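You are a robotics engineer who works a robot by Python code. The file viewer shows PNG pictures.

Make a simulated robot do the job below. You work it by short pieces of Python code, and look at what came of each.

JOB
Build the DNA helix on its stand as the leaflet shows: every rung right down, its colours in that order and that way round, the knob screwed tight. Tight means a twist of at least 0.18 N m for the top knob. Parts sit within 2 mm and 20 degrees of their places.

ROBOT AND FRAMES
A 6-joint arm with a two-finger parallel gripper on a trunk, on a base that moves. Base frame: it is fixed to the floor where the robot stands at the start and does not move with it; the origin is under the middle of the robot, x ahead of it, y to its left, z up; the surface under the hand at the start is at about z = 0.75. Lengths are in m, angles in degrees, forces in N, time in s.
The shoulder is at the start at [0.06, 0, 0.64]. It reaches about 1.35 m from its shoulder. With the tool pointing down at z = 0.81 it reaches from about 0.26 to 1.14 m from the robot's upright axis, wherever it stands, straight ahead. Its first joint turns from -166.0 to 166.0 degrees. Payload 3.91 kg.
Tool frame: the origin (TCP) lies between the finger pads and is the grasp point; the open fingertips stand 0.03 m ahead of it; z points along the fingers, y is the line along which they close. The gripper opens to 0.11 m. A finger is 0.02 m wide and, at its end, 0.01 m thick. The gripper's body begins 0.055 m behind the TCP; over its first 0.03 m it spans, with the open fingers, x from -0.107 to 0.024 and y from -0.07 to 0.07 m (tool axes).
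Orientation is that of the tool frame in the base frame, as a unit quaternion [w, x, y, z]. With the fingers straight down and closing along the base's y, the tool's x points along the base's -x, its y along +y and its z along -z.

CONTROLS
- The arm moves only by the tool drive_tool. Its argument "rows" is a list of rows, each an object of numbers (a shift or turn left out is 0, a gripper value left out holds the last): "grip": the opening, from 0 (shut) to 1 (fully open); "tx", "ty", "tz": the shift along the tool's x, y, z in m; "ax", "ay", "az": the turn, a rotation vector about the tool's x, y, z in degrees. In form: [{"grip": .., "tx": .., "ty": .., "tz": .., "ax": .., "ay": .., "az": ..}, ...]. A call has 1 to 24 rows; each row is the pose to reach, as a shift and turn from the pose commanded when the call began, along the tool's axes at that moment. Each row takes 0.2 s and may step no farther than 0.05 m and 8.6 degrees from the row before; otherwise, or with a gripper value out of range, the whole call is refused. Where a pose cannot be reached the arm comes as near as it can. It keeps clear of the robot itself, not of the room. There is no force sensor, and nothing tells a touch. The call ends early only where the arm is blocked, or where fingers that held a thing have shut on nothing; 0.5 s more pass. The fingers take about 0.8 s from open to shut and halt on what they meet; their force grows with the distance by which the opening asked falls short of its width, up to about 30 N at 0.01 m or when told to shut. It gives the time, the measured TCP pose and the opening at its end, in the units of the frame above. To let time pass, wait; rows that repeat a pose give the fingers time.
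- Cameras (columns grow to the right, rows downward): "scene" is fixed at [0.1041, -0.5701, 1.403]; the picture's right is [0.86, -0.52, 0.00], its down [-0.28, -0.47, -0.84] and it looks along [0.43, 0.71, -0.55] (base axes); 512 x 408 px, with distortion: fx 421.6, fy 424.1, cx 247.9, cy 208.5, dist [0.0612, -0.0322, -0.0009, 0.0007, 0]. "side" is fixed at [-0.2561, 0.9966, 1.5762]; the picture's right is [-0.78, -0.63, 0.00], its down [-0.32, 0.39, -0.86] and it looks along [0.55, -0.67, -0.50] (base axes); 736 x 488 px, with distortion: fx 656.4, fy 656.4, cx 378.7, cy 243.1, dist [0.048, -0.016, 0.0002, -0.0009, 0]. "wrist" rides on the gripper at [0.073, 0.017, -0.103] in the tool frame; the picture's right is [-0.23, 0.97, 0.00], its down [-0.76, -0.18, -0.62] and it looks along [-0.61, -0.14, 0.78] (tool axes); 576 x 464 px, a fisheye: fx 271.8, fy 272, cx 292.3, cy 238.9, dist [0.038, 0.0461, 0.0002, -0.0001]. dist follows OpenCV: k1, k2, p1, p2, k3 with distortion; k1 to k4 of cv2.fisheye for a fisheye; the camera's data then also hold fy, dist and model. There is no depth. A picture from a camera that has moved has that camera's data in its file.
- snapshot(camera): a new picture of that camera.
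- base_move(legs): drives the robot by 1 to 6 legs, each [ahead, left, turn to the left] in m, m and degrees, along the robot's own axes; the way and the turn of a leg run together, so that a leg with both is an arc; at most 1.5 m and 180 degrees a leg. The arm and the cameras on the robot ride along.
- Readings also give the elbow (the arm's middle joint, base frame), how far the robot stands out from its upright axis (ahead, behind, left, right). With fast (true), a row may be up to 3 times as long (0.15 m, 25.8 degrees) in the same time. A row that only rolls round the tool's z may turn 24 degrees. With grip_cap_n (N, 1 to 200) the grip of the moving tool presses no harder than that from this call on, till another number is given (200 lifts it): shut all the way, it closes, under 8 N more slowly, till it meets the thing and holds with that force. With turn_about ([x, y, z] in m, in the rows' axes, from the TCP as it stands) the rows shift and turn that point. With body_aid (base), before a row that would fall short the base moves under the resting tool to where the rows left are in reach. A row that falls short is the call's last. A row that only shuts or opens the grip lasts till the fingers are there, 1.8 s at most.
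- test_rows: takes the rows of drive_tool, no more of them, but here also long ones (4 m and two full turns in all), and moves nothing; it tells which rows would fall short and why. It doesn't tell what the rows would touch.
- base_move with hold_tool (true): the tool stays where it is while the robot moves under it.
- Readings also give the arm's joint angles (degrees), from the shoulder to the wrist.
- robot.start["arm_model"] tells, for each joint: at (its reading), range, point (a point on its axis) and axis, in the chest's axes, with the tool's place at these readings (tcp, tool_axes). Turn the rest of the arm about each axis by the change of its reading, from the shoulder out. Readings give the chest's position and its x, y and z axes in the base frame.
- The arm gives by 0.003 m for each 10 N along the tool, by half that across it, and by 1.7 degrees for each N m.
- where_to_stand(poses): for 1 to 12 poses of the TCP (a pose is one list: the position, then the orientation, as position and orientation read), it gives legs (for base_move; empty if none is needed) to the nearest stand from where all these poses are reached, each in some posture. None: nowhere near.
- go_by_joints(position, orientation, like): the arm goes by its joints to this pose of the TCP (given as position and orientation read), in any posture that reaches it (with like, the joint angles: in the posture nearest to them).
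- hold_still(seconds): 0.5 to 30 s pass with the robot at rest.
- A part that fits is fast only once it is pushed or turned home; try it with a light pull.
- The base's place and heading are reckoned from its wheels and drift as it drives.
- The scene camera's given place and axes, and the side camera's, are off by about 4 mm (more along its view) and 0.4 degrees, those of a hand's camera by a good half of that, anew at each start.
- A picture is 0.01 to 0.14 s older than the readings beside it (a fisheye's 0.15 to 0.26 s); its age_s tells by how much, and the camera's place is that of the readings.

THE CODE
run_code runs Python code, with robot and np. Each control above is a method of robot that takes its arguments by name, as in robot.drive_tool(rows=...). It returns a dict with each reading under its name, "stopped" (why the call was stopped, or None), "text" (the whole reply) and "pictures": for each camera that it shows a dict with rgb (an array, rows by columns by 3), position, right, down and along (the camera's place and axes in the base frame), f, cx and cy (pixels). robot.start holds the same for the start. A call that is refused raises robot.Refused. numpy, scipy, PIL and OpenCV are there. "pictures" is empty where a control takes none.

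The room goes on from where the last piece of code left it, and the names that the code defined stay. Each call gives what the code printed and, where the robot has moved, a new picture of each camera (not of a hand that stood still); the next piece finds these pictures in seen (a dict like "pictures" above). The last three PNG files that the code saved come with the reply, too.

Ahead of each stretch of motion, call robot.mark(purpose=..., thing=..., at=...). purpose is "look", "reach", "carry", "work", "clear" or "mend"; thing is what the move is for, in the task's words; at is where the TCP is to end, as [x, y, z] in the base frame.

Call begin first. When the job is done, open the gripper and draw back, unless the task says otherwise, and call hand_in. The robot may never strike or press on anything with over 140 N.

Request:
begin()

```text
The code runs in /workdir/runs/start0.
time: 0.0
position: [0.5807, 0.128, 1.083]
orientation: [0.0, 0.0, 1.0, 0.001]
gripper_width: 0.1097
joint angles: [-13.8, -5.8, 0.0, 94.8, 0.0, 90.9, 13.8]
elbow: [0.0498, -0.0046, 1.2312]
robot x, y, heading: [0.0013, 0.0002, 0.1]
stands out: [0.691, 0.305, 0.305, 0.305]
chest position: [0.062, 0.001, 0.6395]
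chest axes: [[1.0, 0.0, -0.0025], [0.0, 1.0, -0.0004], [0.0025, 0.0004, 1.0]]
at 0 s; pictures: scene, wrist, side
```

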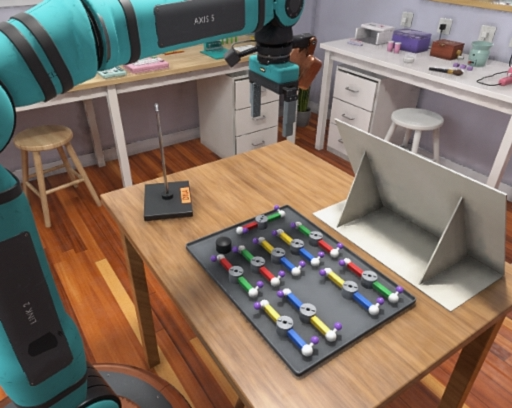

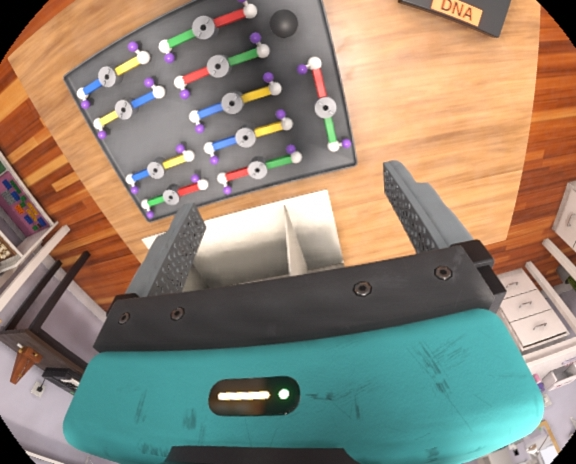

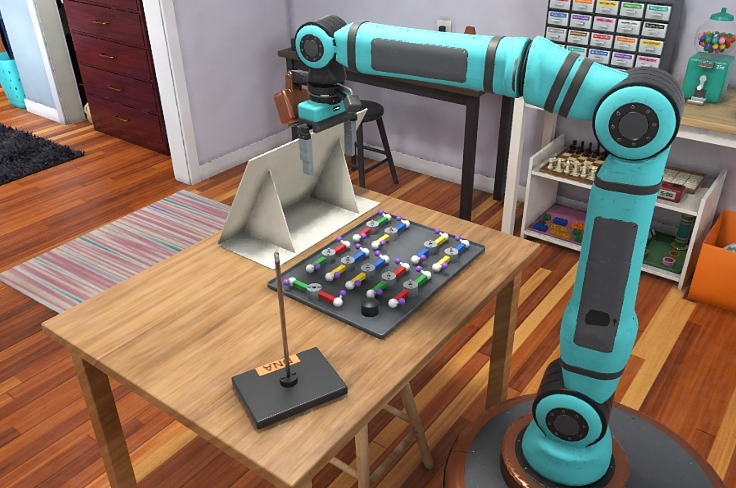

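```python
import cv2, os
from PIL import Image
S=robot.start
print(S.keys())
for k,v in S.items():
    if k not in('pictures','text'): print(k,v)
for k,p in S['pictures'].items():
    print(k,{a:(b if a!='rgb' else b.shape) for a,b in p.items()})
def crop(p,x0,y0,x1,y1,s,name):
    rgb=p['rgb'] if isinstance(p,dict) else p
    im=cv2.resize(np.ascontiguousarray(rgb[y0:y1,x0:x1]),None,fx=s,fy=s,interpolation=cv2.INTER_CUBIC)
    Image.fromarray(im).save(name)
P0=S['pictures']
crop(P0['scene'],170,190,430,390,5,'a.png')
crop(P0['wrist'],50,0,370,230,4,'b.png')
crop(P0['side'],210,190,500,440,4,'c.png')
print(os.getcwd(),os.listdir('.'))
```

```text
dict_keys(['stopped', 'text', 'time', 'position', 'orientation', 'gripper_width', 'joint angles', 'elbow', 'robot x, y, heading', 'stands out', 'chest position', 'chest axes', 'pictures', 'arm_model'])
stopped None
time 0.0
position [0.5807, 0.128, 1.083]
orientation [0.0, 0.0, 1.0, 0.001]
gripper_width 0.1097
joint angles [-13.8, -5.8, 0.0, 94.8, 0.0, 90.9, 13.8]
elbow [0.0498, -0.0046, 1.2312]
robot x, y, heading [0.0013, 0.0002, 0.1]
stands out [0.691, 0.305, 0.305, 0.305]
chest position [0.062, 0.001, 0.6395]
chest axes [[1.0, 0.0, -0.0025], [0.0, 1.0, -0.0004], [0.0025, 0.0004, 1.0]]
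arm_model {'at': [-13.81, -5.82, 0.0, 94.8, 0.0, 90.92, 13.82], 'range': [[-164.0, 164.0], [-84.0, 118.0], [0.0, 0.0], [2.0, 147.0], [-164.0, 164.0], [-115.0, 115.0], [-172.0, 172.0]], 'point': [[-0.0012, -0.0002, -0.1493], [-0.0016, -0.0002, 0.0007], [-0.0195, -0.0046, 0.1776], [-0.0167, -0.0038, 0.5951], [0.1524, 0.0378, 0.6448], [0.5136, 0.1266, 0.6523], [0.5139, 0.1266, 0.5823]], 'axis': [[0.0025, 0.0004, -1.0], [-0.2388, 0.9711, -0.0002], [0.0, 0.0, 0.0], [-0.2388, 0.9711, -0.0002], [0.9709, 0.2387, 0.0202], [-0.2388, 0.9711, -0.0002], [0.0041, 0.0008, -1.0]], 'slides': [False, False, False, False, False, False, False], 'tcp': [0.5145, 0.1268, 0.4473], 'tool_axes': [[-1.0, 0.0001, -0.0041], [0.0001, 1.0, 0.0008], [0.0041, 0.0008, -1.0]]}
scene {'position': array([ 0.1041, -0.5701,  1.403 ]), 'right': array([ 0.8552, -0.5183,  0.    ]), 'down': array([-0.2848, -0.4699, -0.8355]), 'along': array([ 0.4331,  0.7145, -0.5494]), 'f': 421.6, 'cx': 247.9, 'cy': 208.5, 'fy': 424.1, 'dist': array([ 0.0612, -0.0322, -0.0009,  0.0007,  0.    ]), 'model': 'radial', 'age_s': 0.099, 'rgb': (408, 512, 3)}
wrist {'position': array([0.507 , 0.1437, 1.1849]), 'right': array([ 2.266e-01,  9.740e-01, -4.000e-04]), 'down': array([ 0.7632, -0.1773,  0.6214]), 'along': array([ 0.6052, -0.1411, -0.7835]), 'f': 271.8, 'cx': 292.3, 'cy': 238.9, 'fy': 272.0, 'dist': array([ 0.038 ,  0.0461,  0.0002, -0.0001]), 'model': 'fisheye', 'age_s': 0.212, 'rgb': (464, 576, 3)}
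side {'position': array([-0.2561,  0.9966,  1.5762]), 'right': array([-0.775, -0.632,  0.   ]), 'down': array([-0.319 ,  0.3911, -0.8633]), 'along': array([ 0.5456, -0.669 , -0.5047]), 'f': 656.4, 'cx': 378.7, 'cy': 243.1, 'fy': 656.4, 'dist': array([ 0.048 , -0.016 ,  0.0002, -0.0009,  0.    ]), 'model': 'radial', 'age_s': 0.093, 'rgb': (488, 736, 3)}
/workdir/runs/start0 ['now.json', '.link', '.new', 'a.png', '.mark', 'c.png', '.shown', 'printed.txt', 'pics', 'b.png']
at 0 s; pictures: a.png, b.png, c.png
```

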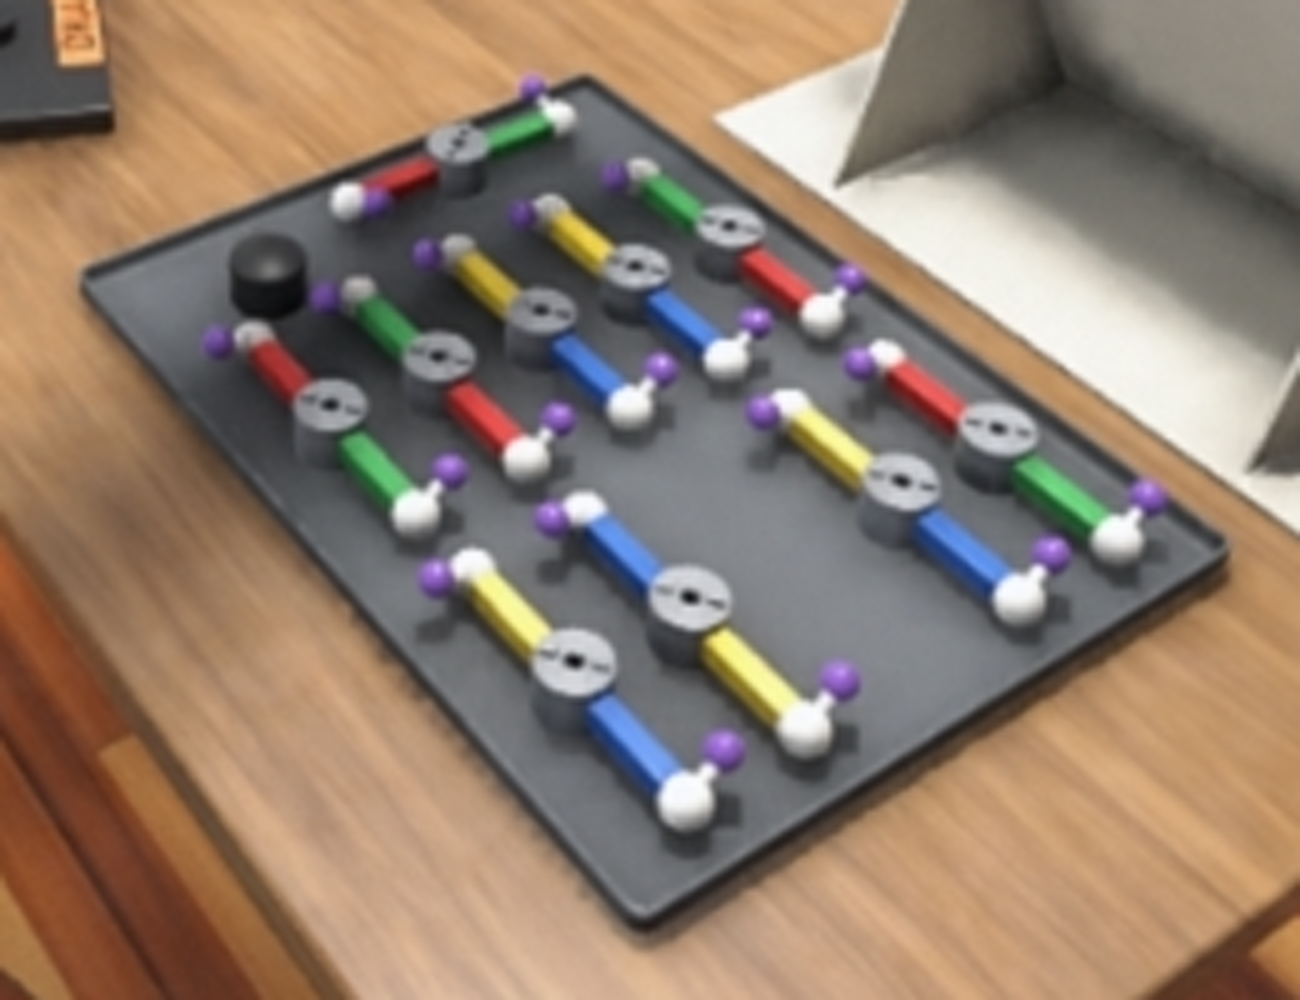

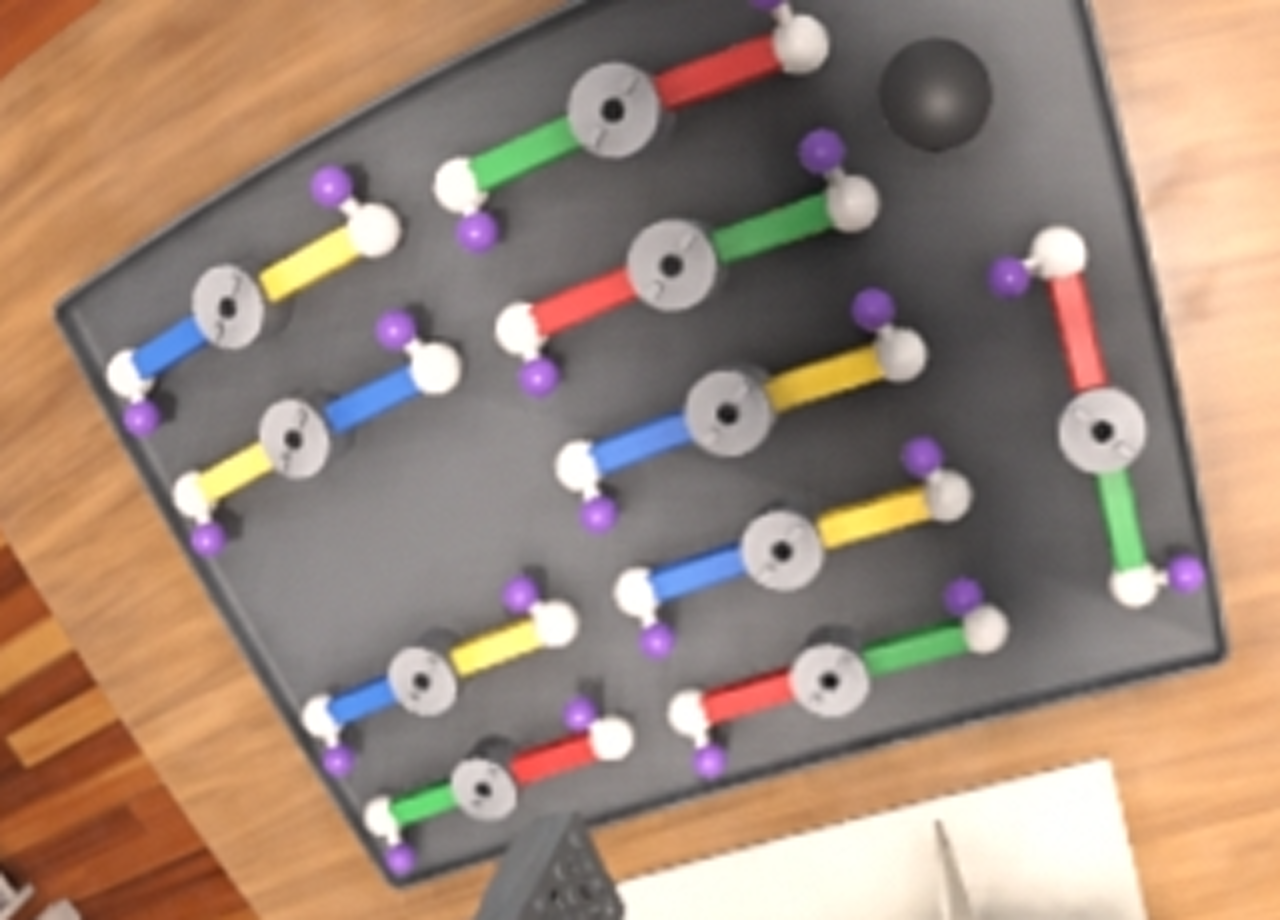

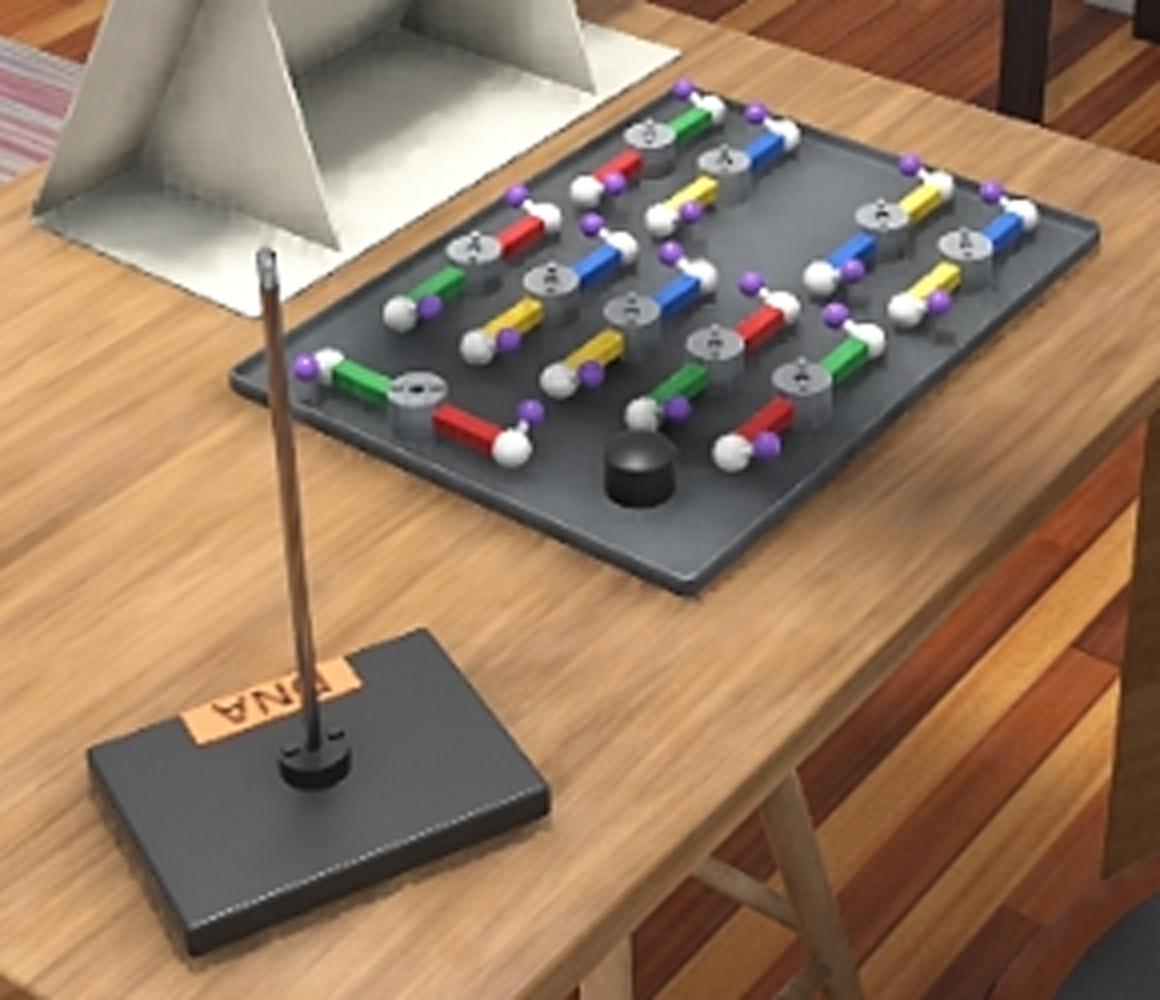

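```python
from scipy.spatial.transform import Rotation as Rot
from scipy.optimize import least_squares
def KD(p):
    return np.array([[p['f'],0,p['cx']],[0,p['fy'],p['cy']],[0,0,1.]]),np.array(p['dist'],float)
def Rc(p):
    M=np.array([p['right'],p['down'],p['along']],float).T
    U,_,Vt=np.linalg.svd(M); return U@Vt
def ray(p,uv):
    K,D=KD(p); a=np.array(uv,float).reshape(-1,1,2)
    n=cv2.fisheye.undistortPoints(a,K,D) if p['model']=='fisheye' else cv2.undistortPoints(a,K,D)
    n=n.reshape(-1,2); d=np.c_[n,np.ones(len(n))]@Rc(p).T
    d/=np.linalg.norm(d,axis=1,keepdims=True)
    return d if np.ndim(uv)>1 else d[0]
def proj(p,X):
    X=np.array(X,float); c=(X.reshape(-1,3)-np.array(p['position']))@Rc(p)
    K,D=KD(p)
    if p['model']=='fisheye':
        r=np.hypot(c[:,0],c[:,1]); th=np.arctan2(r,c[:,2])
        td=th*(1+D[0]*th**2+D[1]*th**4+D[2]*th**6+D[3]*th**8)
        s=td/np.maximum(r,1e-12)
        uv=np.c_[K[0,0]*c[:,0]*s+K[0,2],K[1,1]*c[:,1]*s+K[1,2]]
    else:
        uv=cv2.projectPoints(c.reshape(-1,1,3),np.zeros(3),np.zeros(3),K,D)[0].reshape(-1,2)
    return uv if X.ndim>1 else uv[0]
def onz(p,uv,z):
    d=ray(p,uv); o=np.array(p['position'])
    if d.ndim==1: return o+d*(z-o[2])/d[2]
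    return o+d*((z-o[2])/d[:,2])[:,None]
def tri(obs):
    A=np.zeros((3,3));b=np.zeros(3)
    for p,uv in obs:
        d=ray(p,uv);M=np.eye(3)-np.outer(d,d);A+=M;b+=M@np.array(p['position'])
    X=np.linalg.solve(A,b)
    return X,[np.round(proj(p,X)-np.array(uv),1) for p,uv in obs]
np.set_printoptions(precision=4,suppress=True,linewidth=150)
sc,si,wr=P0['scene'],P0['side'],P0['wrist']
def uc(x,y,x0,y0,s): return ((x+.5)/s-.5+x0,(y+.5)/s-.5+y0)
A_=lambda x,y:uc(x,y,170,190,5);B_=lambda x,y:uc(x,y,50,0,4);C_=lambda x,y:uc(x,y,210,190,4)
hub={
 'a':(A_(330,404),B_(613,109),C_(802,376)),
 'b':(A_(438,355),B_(672,265),C_(715,342)),
 'c':(A_(540,309),B_(728,413),C_(631,310)),
 'd':(A_(636,265),B_(782,551),C_(551,278)),
 'e':(A_(730,225),B_(829,681),C_(474,247)),
 'f':(A_(457,142),B_(1102,431),C_(417,388)),
 'g':(A_(574,660),B_(227,307),C_(965,245)),
 'h':(A_(690,596),B_(294,439),C_(881,215)),
 'i':(A_(902,480),B_(422,681),C_(724,160)),
 'j':(A_(998,428),B_(483,790),C_(649,134))}
for k,(a,b,c) in hub.items():
    print(k,*tri([(sc,a),(wr,b),(si,c)]), tri([(sc,a),(si,c)])[0])
print('rodtop',tri([(sc,(156.5,105)),(si,C_(266,252))]))
print('rodbot',tri([(sc,(167,193)),(si,C_(314,745))]))
print('leaf top L',tri([(sc,(335,119)),(si,(247,161))]))
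print('leaf top R',tri([(sc,(505,193)),(si,(366,109))]))
print('leaf base',onz(si,(219,243),.75),onz(sc,(504,277),.75),onz(sc,(314,213),.75),onz(sc,(451,311),.75))
crop(sc,120,90,220,230,8,'a.png');crop(si,250,240,330,400,7,'b.png');crop(wr,170,0,350,130,7,'c.png')
```

```text
a [0.4406 0.0375 0.7841] [array([-0.2,  0.7]), array([-0.2, -0.8]), array([-0.8, -0.6])] [0.4398 0.0377 0.7846]
b [0.4978 0.0406 0.7843] [array([-0.3,  0.7]), array([ 0.1, -0.4]), array([-0.6, -0.7])] [0.4974 0.0408 0.7844]
c [0.5548 0.0437 0.7842] [array([-0.6,  0.8]), array([0.5, 0.2]), array([-0.3, -0.8])] [0.5552 0.0442 0.784 ]
d [0.6114 0.0469 0.7846] [array([-0.8,  0.8]), array([0.5, 0.8]), array([-0.1, -0.7])] [0.6126 0.0473 0.7843]
e [0.6692 0.0488 0.7842] [array([-0.9,  0.9]), array([0.8, 1.3]), array([ 0.2, -0.6])] [0.6709 0.0493 0.7839]
f [0.5938 0.1745 0.7845] [array([-0.3,  1.3]), array([1.9, 0.3]), array([ 0.2, -1.3])] [0.5944 0.1766 0.7844]
g [ 0.4491 -0.1326  0.7829] [array([-0.5,  0.5]), array([-1., -0.]), array([-0.9,  0. ])] [ 0.4484 -0.1335  0.784 ]
h [ 0.5065 -0.1294  0.7832] [array([-0.7,  0.4]), array([-1. ,  0.5]), array([-0.7,  0.1])] [ 0.5062 -0.1305  0.7841]
i [ 0.6206 -0.1238  0.7833] [array([-1.1,  0.6]), array([-0.6,  1.2]), array([-0.4,  0. ])] [ 0.6215 -0.1249  0.7839]
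j [ 0.6779 -0.121   0.7831] [array([-1. ,  0.6]), array([-0.3,  1.4]), array([-0.1,  0. ])] [ 0.6791 -0.1218  0.7835]
rodtop (array([0.4338, 0.4093, 1.0399]), [array([-0.4,  0.8]), array([-0.8, -1.2])])
rodbot (array([0.4315, 0.4108, 0.7878]), [array([-0.8,  1. ]), array([-1.4, -1.5])])
leaf top L (array([0.7931, 0.1591, 1.0154]), [array([-0.3,  0.6]), array([-0.3, -0.7])])
leaf top R (array([ 0.8103, -0.2584,  1.0173]), [array([-0.4,  0.6]), array([-0.2, -0.4])])
leaf base [0.9451 0.1519 0.75  ] [ 0.9631 -0.2531  0.75  ] [0.7636 0.1649 0.75  ] [ 0.7766 -0.2591  0.75  ]
at 0 s; pictures: a.png, b.png, c.png
```

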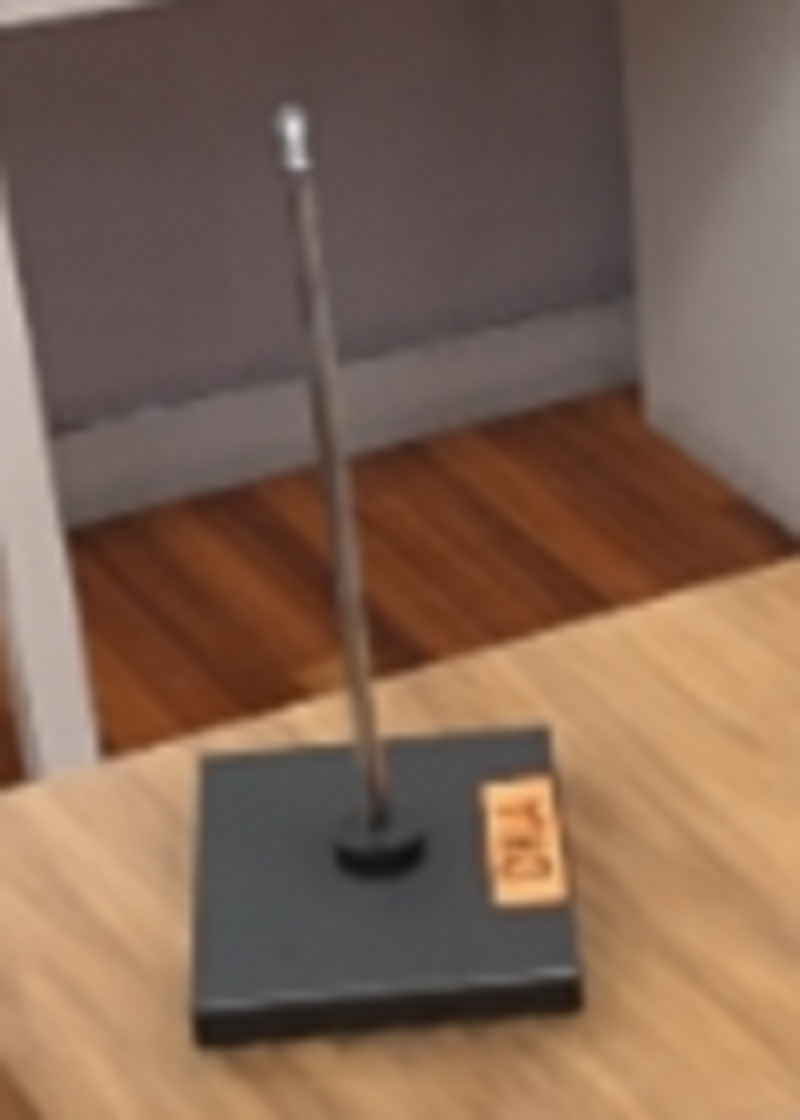

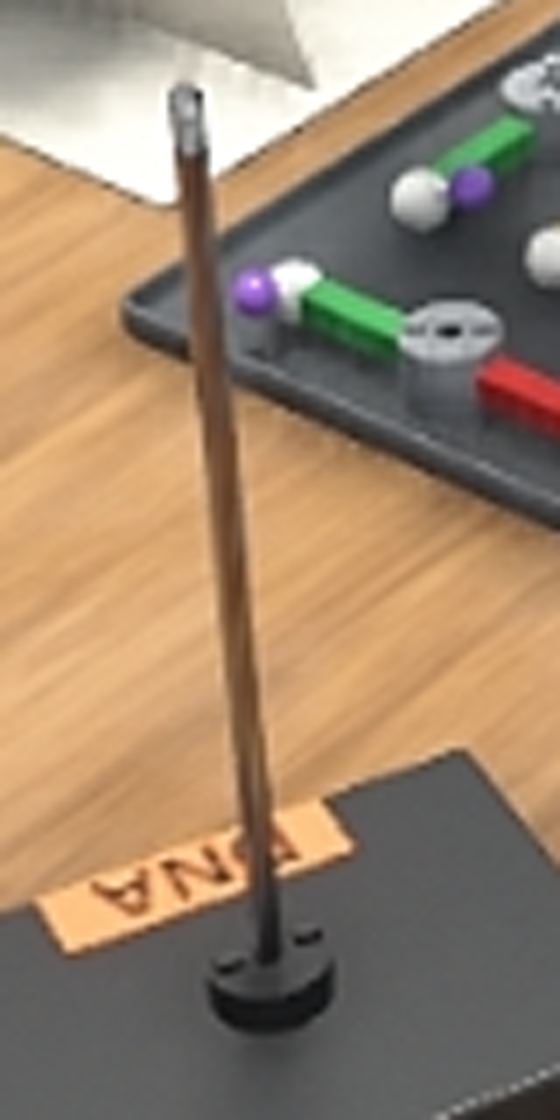

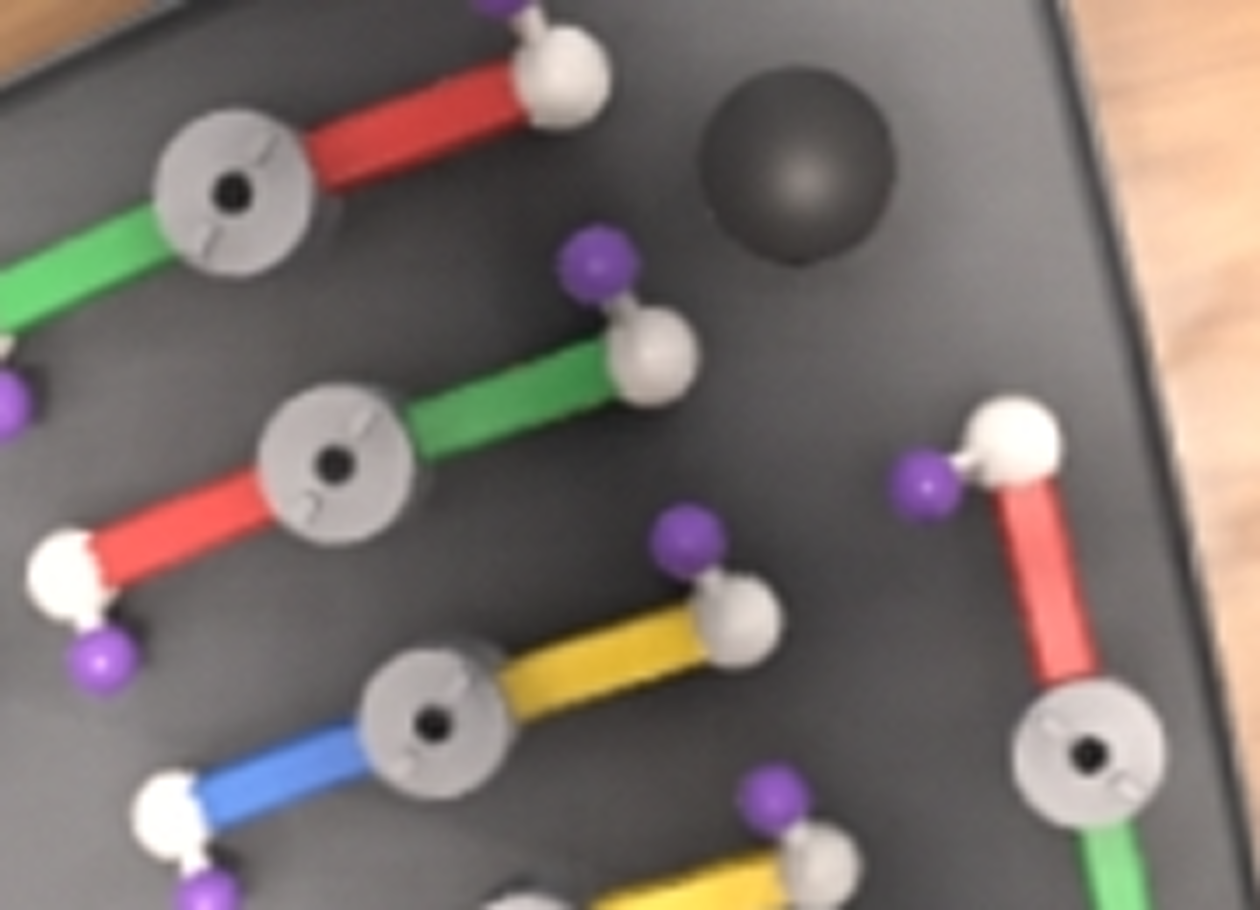

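```python
AM=S['arm_model']; CH=np.array(S['chest position']); CA=np.array(S['chest axes']).T
pts=np.array(AM['point']);axs=np.array(AM['axis']);at=np.array(AM['at']);rng=np.array(AM['range'])
def fk(q,full=False):
    R=np.eye(3);t=np.zeros(3);J=[];F=[]
    for i in range(7):
        J.append(CH+CA@(R@pts[i]+t))
        if i!=2:
            Ri=Rot.from_rotvec(axs[i]/np.linalg.norm(axs[i])*np.radians(q[i]-at[i])).as_matrix()
            t=t+R@(pts[i]-Ri@pts[i]);R=R@Ri
        F.append((CA@R,CH+CA@t))
    p=CH+CA@(R@np.array(AM['tcp'])+t);Rt=CA@R@np.array(AM['tool_axes']).T
    return (p,Rt,np.array(J),F) if full else (p,Rt)
def q2R(q): return Rot.from_quat([q[1],q[2],q[3],q[0]]).as_matrix()
def R2q(R):
    q=Rot.from_matrix(R).as_quat();return [float(q[3]),float(q[0]),float(q[1]),float(q[2])]
idx=[0,1,3,4,5,6]
def ik(p,R,q0,it=60):
    q=np.array(q0,float)
    for _ in range(it):
        pp,RR,J,F=fk(q,True)
        e=np.r_[p-pp,Rot.from_matrix(R@RR.T).as_rotvec()*0.3]
        if np.linalg.norm(e)<1e-5:break
        Jm=[]
        for i in idx:
            a=F[i][0]@axs[i];Jm.append(np.r_[np.cross(a,pp-J[i]),a*0.3])
        Jm=np.array(Jm).T
        d=np.linalg.solve(Jm.T@Jm+1e-5*np.eye(6),Jm.T@e)
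        d*=min(1,0.3/np.abs(d).max())
        q[idx]+=np.degrees(d)
    return q,np.linalg.norm(e)
print(fk(at),q2R(S['orientation']))
R0=np.diag([-1.,1,-1])
def Rz(a):return Rot.from_euler('z',a,degrees=True).as_matrix()
def Ry(a):return Rot.from_euler('y',a,degrees=True).as_matrix()
def Rx(a):return Rot.from_euler('x',a,degrees=True).as_matrix()
Rs=q2R(S['orientation']);camp=Rs.T@(wr['position']-np.array(S['position']));camR=Rs.T@Rc(wr)
print(camp,camR.T)
def wcam(p,R):
    c={k:wr[k] for k in('f','fy','cx','cy','dist','model')};M=R@camR
    c.update(position=p+R@camp,right=M[:,0],down=M[:,1],along=M[:,2]);return c
mask=np.ones((464,576),np.uint8)
cv2.fillPoly(mask,[np.array([(60,464),(62,420),(110,300),(125,290),(180,208),(195,203),(207,225),(184,292),(418,252),(385,195),(385,160),(400,160),(432,187),(475,238),(505,295),(545,410),(545,464)])],0)
TL,TR,BL,BR=map(np.array,([.7931,.1591,1.016],[.8103,-.2584,1.016],[.9451,.163,.753],[.9631,-.2531,.753]))
g=np.array([(TL*(1-u)+TR*u)*(1-v)+(BL*(1-u)+BR*u)*v for u in np.linspace(.03,.97,12) for v in np.linspace(.03,.97,9)])
nL=np.cross(TR-TL,BL-TL);nL/=np.linalg.norm(nL);nL*=np.sign(nL[0]);print(nL)
res=[]
for x in np.arange(.84,1.06,.02):
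  for z in np.arange(.96,1.16,.02):
    for tilt in (5,10,15,20,25):
        R=Ry(tilt)@Rz(-165)@R0;p=np.array([x,-.045,z])
        q,e=ik(p,R,[3,35,0,45,0,105,162])
        if e>1e-3 or (q<rng[:,0]+[1,1,0,1,1,1,1]).any() or (q>rng[:,1]-[1,1,0,1,1,1,1]).any():continue
        c=wcam(p,R);uv=proj(c,g);ok=(uv[:,0]>0)&(uv[:,0]<575)&(uv[:,1]>0)&(uv[:,1]<463)
        u=np.clip(uv.astype(int),0,[575,463]);ok&=mask[u[:,1],u[:,0]]>0
        d=c['position']-g;r=np.linalg.norm(d,axis=1);rs=272*(d@nL/r)/r/1000
        res.append((ok.mean(),rs.min(),rs.mean(),x,z,tilt,(p+R[:,2]*.03-TL)@nL,*q))
res=np.array(res);print(res[np.argsort(-res[:,0]**2*res[:,1])[:15]].round(2))
print('table',onz(si,[(42,323),(536,243)],.75),onz(sc,[(100,194),(284,141),(250,405)],.75))
```

```text
(array([0.5776, 0.128 , 1.0855]), array([[-1.    ,  0.0001,  0.0016],
       [ 0.0001,  1.    ,  0.0004],
       [-0.0016,  0.0004, -1.    ]])) [[-1.     0.     0.   ]
 [ 0.     1.     0.002]
 [ 0.     0.002 -1.   ]]
[ 0.0737  0.0159 -0.1019] [[-0.2266  0.974   0.0023]
 [-0.7632 -0.1761 -0.6218]
 [-0.6052 -0.1427  0.7832]]
[0.865  0.0356 0.5005]
[[  0.9    0.36   0.72   0.9    1.04  15.     0.08   2.93  32.65   0.    49.14  -0.82 113.18 161.85]
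 [  0.94   0.32   0.62   0.9    1.08  10.     0.1    2.99  31.81   0.    45.8   -0.56 112.36 161.85]
 [  0.87   0.37   0.76   0.9    1.02  15.     0.07   2.93  32.06   0.    52.26  -0.81 110.65 161.89]
 [  0.89   0.35   0.67   0.92   1.06  10.     0.11   2.92  34.01   0.    44.28  -0.55 111.69 161.92]
 [  0.91   0.33   0.66   0.9    1.06  10.     0.09   2.99  30.96   0.    49.38  -0.55 109.63 161.88]
 [  0.97   0.29   0.58   0.88   1.1   10.     0.09   3.06  29.74   0.    47.04  -0.58 113.19 161.76]
 [  0.95   0.3    0.61   0.88   1.08  10.     0.08   3.06  28.87   0.    50.64  -0.57 110.47 161.79]
 [  0.82   0.4    0.76   0.92   1.02  15.     0.08   2.87  34.96   0.    47.38  -0.8  112.63 161.93]
 [  0.94   0.31   0.65   0.88   1.06  10.     0.07   3.06  28.19   0.    53.89  -0.56 107.9  161.82]
 [  0.94   0.3    0.61   0.9    1.08   5.     0.1    3.05  29.29   0.    49.71  -0.28 105.99 161.89]
 [  0.8    0.42   0.86   0.9    0.98  20.     0.04   2.88  33.45   0.    54.73  -1.06 111.78 161.91]
 [  0.77   0.45   0.85   0.92   0.98  20.     0.06   2.81  36.25   0.    50.    -1.05 113.72 161.94]
 [  0.88   0.34   0.7    0.9    1.04  10.     0.08   2.99  30.3    0.    52.61  -0.54 107.07 161.9 ]
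 [  0.86   0.36   0.8    0.88   1.    15.     0.04   3.    29.04   0.    59.28  -0.81 106.65 161.88]
 [  0.78   0.43   0.9    0.9    0.96  20.     0.03   2.88  33.2    0.    57.25  -1.04 109.52 161.95]]
table [[ 0.9655  0.5864  0.75  ]
 [ 0.3339 -0.3465  0.75  ]] [[ 0.2853  0.5715  0.75  ]
 [ 0.9679  0.5969  0.75  ]
 [ 0.3187 -0.2225  0.75  ]]
at 0 s; pictures: none, as the robot has not moved
```

```python
from scipy.interpolate import CubicSpline,PchipInterpolator
cmd={'p':np.array(S['position']),'R':q2R(S['orientation']),'g':1.0}
LOG=[]
def mkrows(poses):
    rows=[]
    for P in poses:
        p,R=P[0],P[1];t=cmd['R'].T@(np.array(p)-cmd['p']);a=np.degrees(Rot.from_matrix(cmd['R'].T@R).as_rotvec())
        r=dict(tx=float(t[0]),ty=float(t[1]),tz=float(t[2]),ax=float(a[0]),ay=float(a[1]),az=float(a[2]))
        if len(P)>2 and P[2] is not None:r['grip']=float(P[2])
        rows.append(r)
    return rows
def steps(poses):
    pp=[(cmd['p'],cmd['R'])]+list(poses)
    return np.array([(np.linalg.norm(np.array(b[0])-a[0]),np.degrees(Rot.from_matrix(a[1].T@b[1]).magnitude())) for a,b in zip(pp,pp[1:])])
def go(poses,quiet=False,**kw):
    global last
    for i in range(0,len(poses),24):
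        ch=poses[i:i+24]
        r=robot.drive_tool(rows=mkrows(ch),**kw);last=r;LOG.append(r)
        if r['stopped']:
            print('STOPPED',r['text']);cmd['p']=np.array(r['position']);cmd['R']=q2R(r['orientation']);return r
        cmd['p']=np.array(ch[-1][0],float);cmd['R']=ch[-1][1].copy()
        for P in ch:
            if len(P)>2 and P[2] is not None:cmd['g']=P[2]
    if not quiet:
        print('t',r['time'],'pos',r['position'],'err mm',((np.array(r['position'])-cmd['p'])*1000).round(1),'deg',np.degrees(Rot.from_matrix(q2R(r['orientation'])@cmd['R'].T).as_rotvec()).round(2),'w',r['gripper_width'],'q',r['joint angles'])
    return r
def ease(n,a=.2):
    t=np.linspace(0,1,2001);v=np.minimum(1,np.minimum(t/a,(1-t)/a));s=np.cumsum(v);s/=s[-1]
    return np.interp(np.arange(1,n+1)/n,t,s)
sp=PchipInterpolator([0,.35,.68,.85,1],np.array([cmd['p'],[.69,.06,1.115],[.81,-.01,1.11],[.87,-.035,1.085],[.905,-.045,1.037]]))
path=[(sp(s),Ry(15*max(0,(s-.5)*2))@Rz(-165*s)@R0) for s in ease(24,.14)]
print(steps(path).max(0))
print(robot.test_rows(rows=mkrows(path))['text'])
```

```text
[0.0211 8.125 ]
would fall short: row 21, 22, 23, 24 (row 21: the arm would meet the robot's body; short by 0.02 m and 9.0 degrees; no clear posture reaches the last pose from here; it does with the base 0.2 m ahead and 0.0 to the left; it does with the tool turned by [4.0, -14.0, -1.0] degrees about the base axes; with body_aid the robot looks for a place from which the rows are in reach)
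at 0 s; pictures: scene, wrist, side
```

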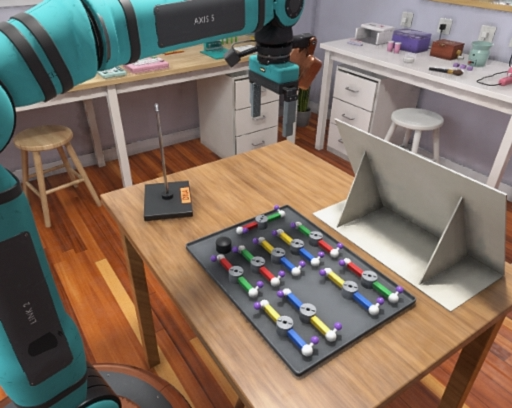

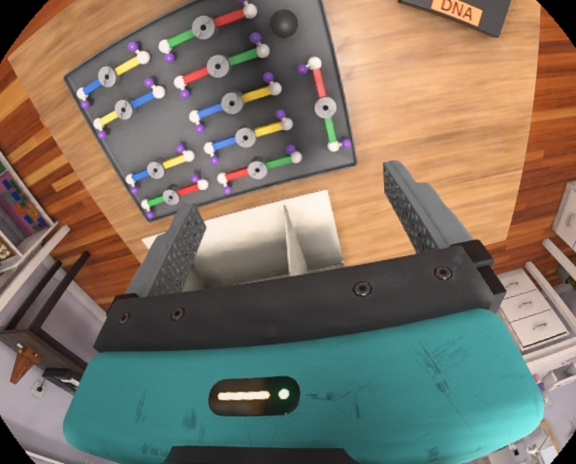

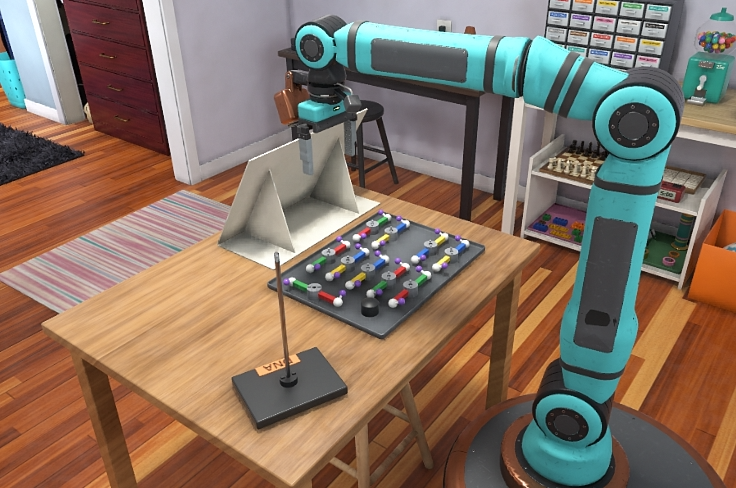

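```python
def ok_rows(poses):
    r=robot.test_rows(rows=mkrows(poses));return r['text']
for j7 in (60,90,110,130,150,165):
    ps=[fk([3,32,0,48,0,90,j7])]+[fk([3,32,0,48,0,j6,j7]) for j6 in range(92,116,2)]
    print(j7,ok_rows(ps)[:150])
print(robot.test_rows(rows=mkrows(ps[:1])).keys())
crop(sc,210,0,340,150,7,'a.png');crop(si,260,0,400,190,6,'b.png')
```

```text
60 every row is in reach
90 every row is in reach
110 every row is in reach
130 every row is in reach
150 would fall short: row 11, 12, 13 (row 11: the arm would meet the robot's body; short by 0.005 m and 2.0 degrees; no clear posture reaches the last pos
165 would fall short: row 8, 9, 10, 11, 12, 13 (row 8: the arm would meet the robot's body; short by 0.008 m and 2.0 degrees; no clear posture reaches the
dict_keys(['stopped', 'text', 'every row is in reach', 'pictures'])
at 0 s; pictures: scene, wrist, side, a.png, b.png
```

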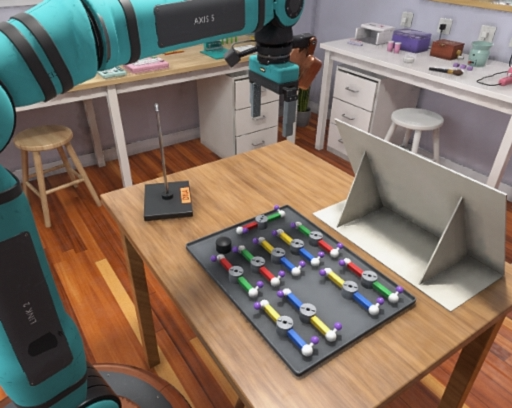

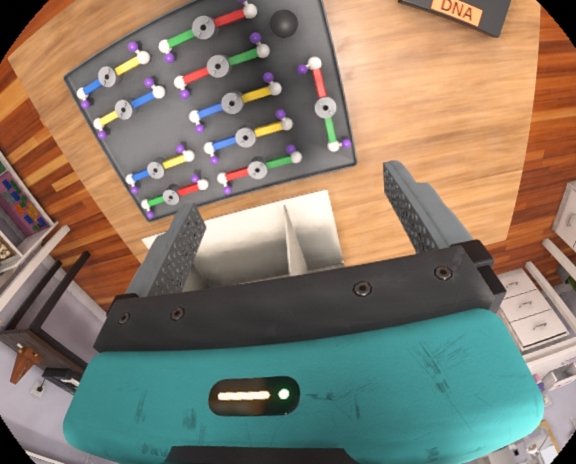

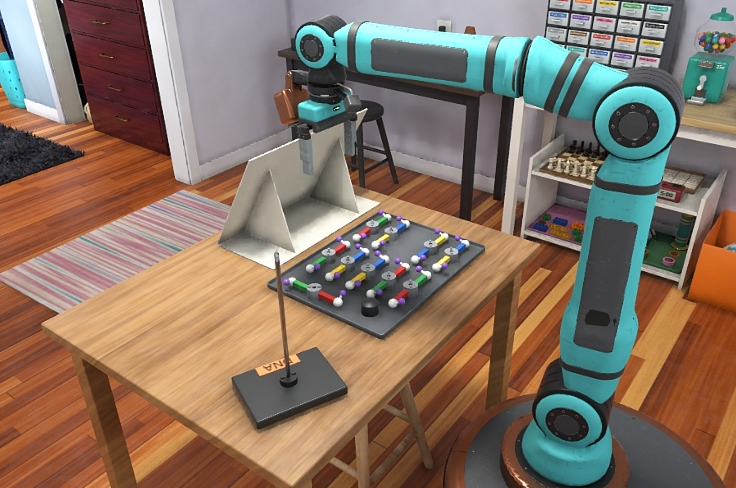

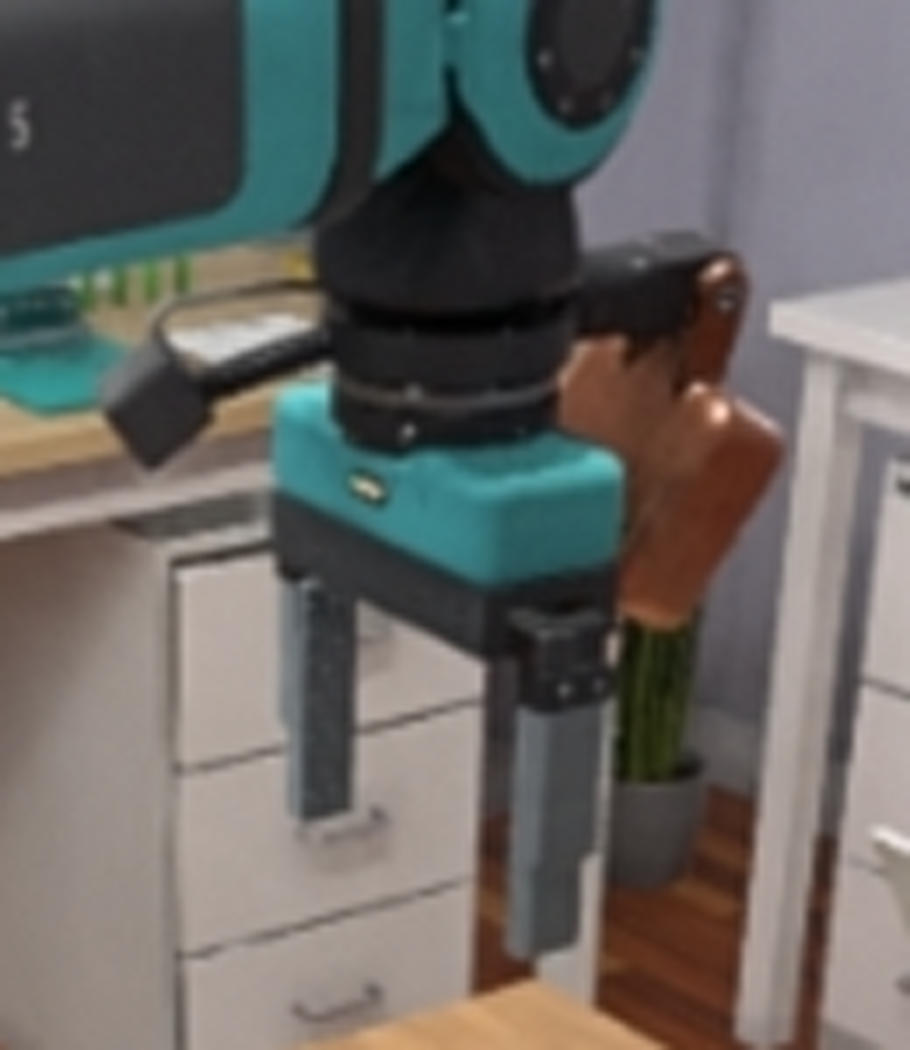

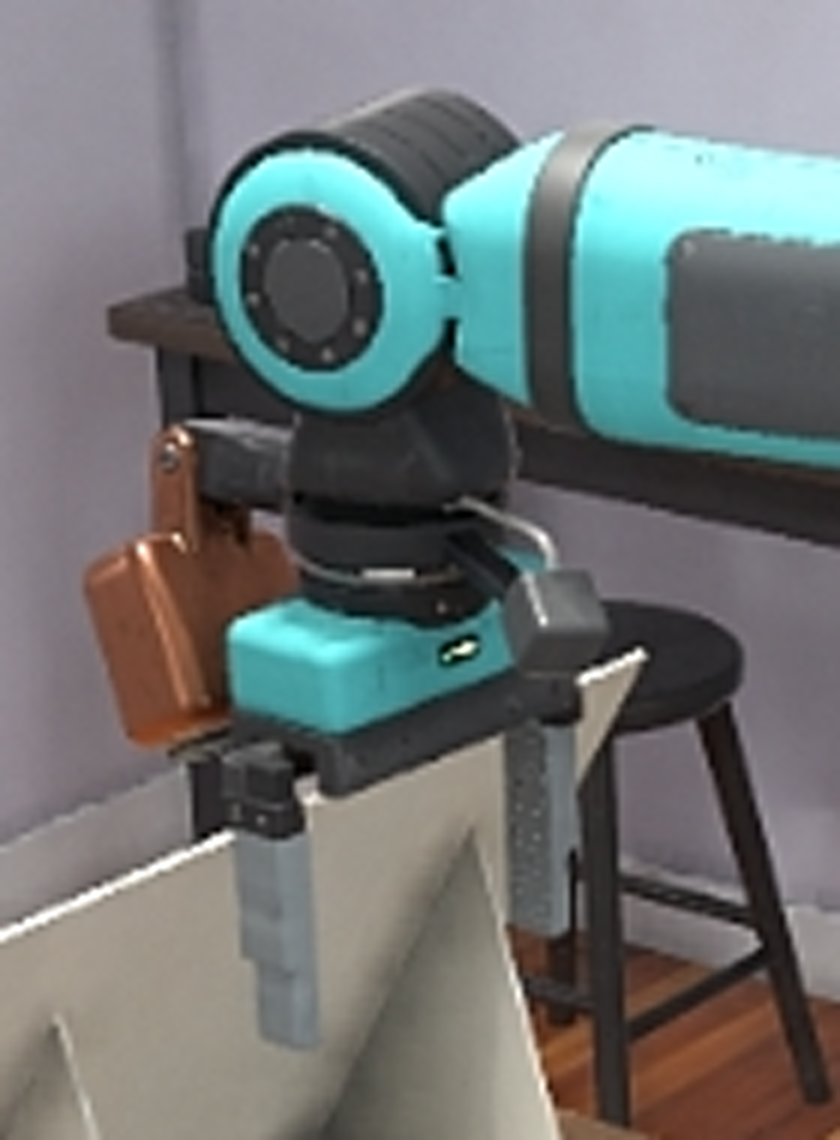

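```python
GP=np.array([[x,y,z] for x in(-.01,.01) for y in(-.07,.07) for z in(.03,0,-.03)]+[[x,y,z] for x in(-.11,-.07,-.03,.025) for y in(-.07,0,.07) for z in(-.055,-.1)]+[[-.13,y,-.1] for y in(-.06,.06)])
eU=(TR-TL)/np.linalg.norm(TR-TL);eV=np.cross(nL,eU);eV*=np.sign(eV@(BL-TL))
def dleaf(X):
    d=X-TL;u=np.clip(d@eU,0,.42);v=np.clip(d@eV,0,.305)
    return np.linalg.norm(d-np.outer(u,eU)-np.outer(v,eV),axis=1)
def view(q):
    p,R,J,F=fk(q,True)
    c=wcam(p,R);uv=proj(c,g);ok=(uv[:,0]>0)&(uv[:,0]<575)&(uv[:,1]>0)&(uv[:,1]<463)
    u=np.clip(uv.astype(int),0,[575,463]);ok&=mask[u[:,1],u[:,0]]>0
    d=c['position']-g;r=np.linalg.norm(d,axis=1);rs=272*(d@nL/r)/r/1000
    return ok.mean(),rs.min(),rs.mean(),dleaf(p+GP@R.T).min(),p,R,ok
rs_=np.random.RandomState(0);res=[]
for _ in range(12000):
    q=[rs_.uniform(-8,14),rs_.uniform(26,46),0,rs_.uniform(25,60),rs_.uniform(-45,45),113,rs_.choice([90,105,120,133,-90,-105,-120,-133])]
    v=view(q)
    if v[3]>.045:res.append((*v[:4],*v[4],*q))
res=np.array(res);o=np.argsort(-res[:,0]**3*res[:,1]);print(res[o[:15]].round(2))
print(view(res[o[0],7:])[6].reshape(12,9).T.astype(int))
```

```text
[[  0.94   0.34   0.61   0.1    0.94  -0.09   1.09   4.44  37.85   0.    34.35  -6.99 113.   133.  ]
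 [  0.97   0.31   0.54   0.13   0.95  -0.1    1.14   3.31  40.     0.    25.29 -14.93 113.   133.  ]
 [  0.94   0.33   0.63   0.08   0.94  -0.08   1.08   3.22  36.68   0.    37.57  -9.24 113.   133.  ]
 [  0.97   0.3    0.56   0.11   0.94  -0.12   1.11   5.98  38.36   0.    30.32  -7.37 113.   133.  ]
 [  0.97   0.29   0.54   0.11   0.93  -0.1    1.13   5.01  36.44   0.    32.28  -6.8  113.   133.  ]
 [  0.94   0.32   0.62   0.1    0.95  -0.05   1.09   0.23  38.21   0.    34.32 -14.11 113.   133.  ]
 [  0.97   0.28   0.51   0.12   0.93  -0.09   1.16   1.14  36.74   0.    29.66 -22.13 113.   133.  ]
 [  0.93   0.32   0.61   0.12   0.97  -0.05   1.11  -2.89  41.26   0.    28.91 -32.07 113.   133.  ]
 [  1.     0.25   0.48   0.12   0.91  -0.06   1.16   0.81  33.95   0.    33.49 -15.77 113.   133.  ]
 [  0.92   0.33   0.62   0.11   0.96  -0.06   1.1   -2.58  40.51   0.    31.03 -32.96 113.   133.  ]
 [  0.94   0.3    0.63   0.09   0.95  -0.02   1.08  -3.64  38.06   0.    36.91 -23.55 113.   133.  ]
 [  0.89   0.35   0.61   0.12   0.98  -0.1    1.08   5.61  42.76   0.    25.91  -2.44 113.   133.  ]
 [  0.91   0.33   0.6    0.13   0.98  -0.05   1.1    0.16  42.22   0.    25.89 -15.63 113.   133.  ]
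 [  0.97   0.26   0.57   0.09   0.93  -0.01   1.11  -3.94  35.55   0.    37.47 -23.32 113.   133.  ]
 [  0.94   0.3    0.54   0.11   0.95  -0.1    1.13   4.39  38.62   0.    28.07 -10.37 113.   120.  ]]
[[1 1 1 1 1 0 1 1 1 0 0 0]
 [1 1 1 1 1 0 1 1 1 1 1 0]
 [1 1 1 1 1 1 1 1 1 1 1 1]
 [1 1 1 1 1 1 1 1 1 1 1 1]
 [1 1 1 1 1 1 1 1 1 1 1 1]
 [1 1 1 1 1 1 1 1 1 1 1 1]
 [1 1 1 1 1 1 1 1 1 1 1 1]
 [1 1 1 1 1 1 1 1 1 1 1 1]
 [1 1 1 1 1 1 1 1 1 1 1 1]]
at 0 s; pictures: none, as the robot has not moved
```

```python
pL,RL=fk([3.5,38.2,0,34.5,-9,112,132])
Dt=RL@(Rz(-133)@R0).T;rv=Rot.from_matrix(Dt).as_rotvec();print(pL,np.degrees(rv))
sp=PchipInterpolator([0,.35,.68,1],np.array([cmd['p'],[.70,.055,1.115],[.83,-.017,1.118],pL]))
path=[(sp(s),Rot.from_rotvec(rv*s**2).as_matrix()@Rz(-133*s)@R0) for s in ease(20,.15)]
print(steps(path).max(0));t=ok_rows(path);print(t)
if t.startswith('every'):
    robot.mark(purpose='look',thing='the leaflet',at=pL.tolist())
    r=go(path);print(r['text'],r['pictures'].keys())
    W1=robot.snapshot(camera='wrist')['pictures']['wrist']
    crop(W1,60,0,520,330,3,'a.png')
```

```text
[ 0.9511 -0.0836  1.0821] [-8.2897  5.0265 -5.5164]
[0.027  8.4564]
every row is in reach
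t 5.3 pos [0.9502, -0.084, 1.084] err mm [-0.9 -0.4  1.9] deg [-0.23 -0.07  0.18] w 0.1097 q [3.5, 37.1, 0.0, 35.7, -9.3, 111.6, 131.9]
time: 5.3
position: [0.9502, -0.084, 1.084]
orientation: [0.051, 0.931, 0.354, -0.069]
gripper_width: 0.1097
joint angles: [3.5, 37.1, 0.0, 35.7, -9.3, 111.6, 131.9]
elbow: [0.452, -0.0224, 1.0845]
joints allow a turn about the tool's z of: [10.0, -270.0]
robot x, y, heading: [0.0013, 0.0002, 0.1]
stands out: [1.052, 0.304, 0.305, 0.305]
chest position: [0.0631, -0.0003, 0.6392]
chest axes: [[1.0, 0.0, -0.0058], [0.0, 1.0, 0.0003], [0.0058, -0.0003, 1.0]] dict_keys([])
at 5 s; pictures: scene, wrist, side, a.png
```

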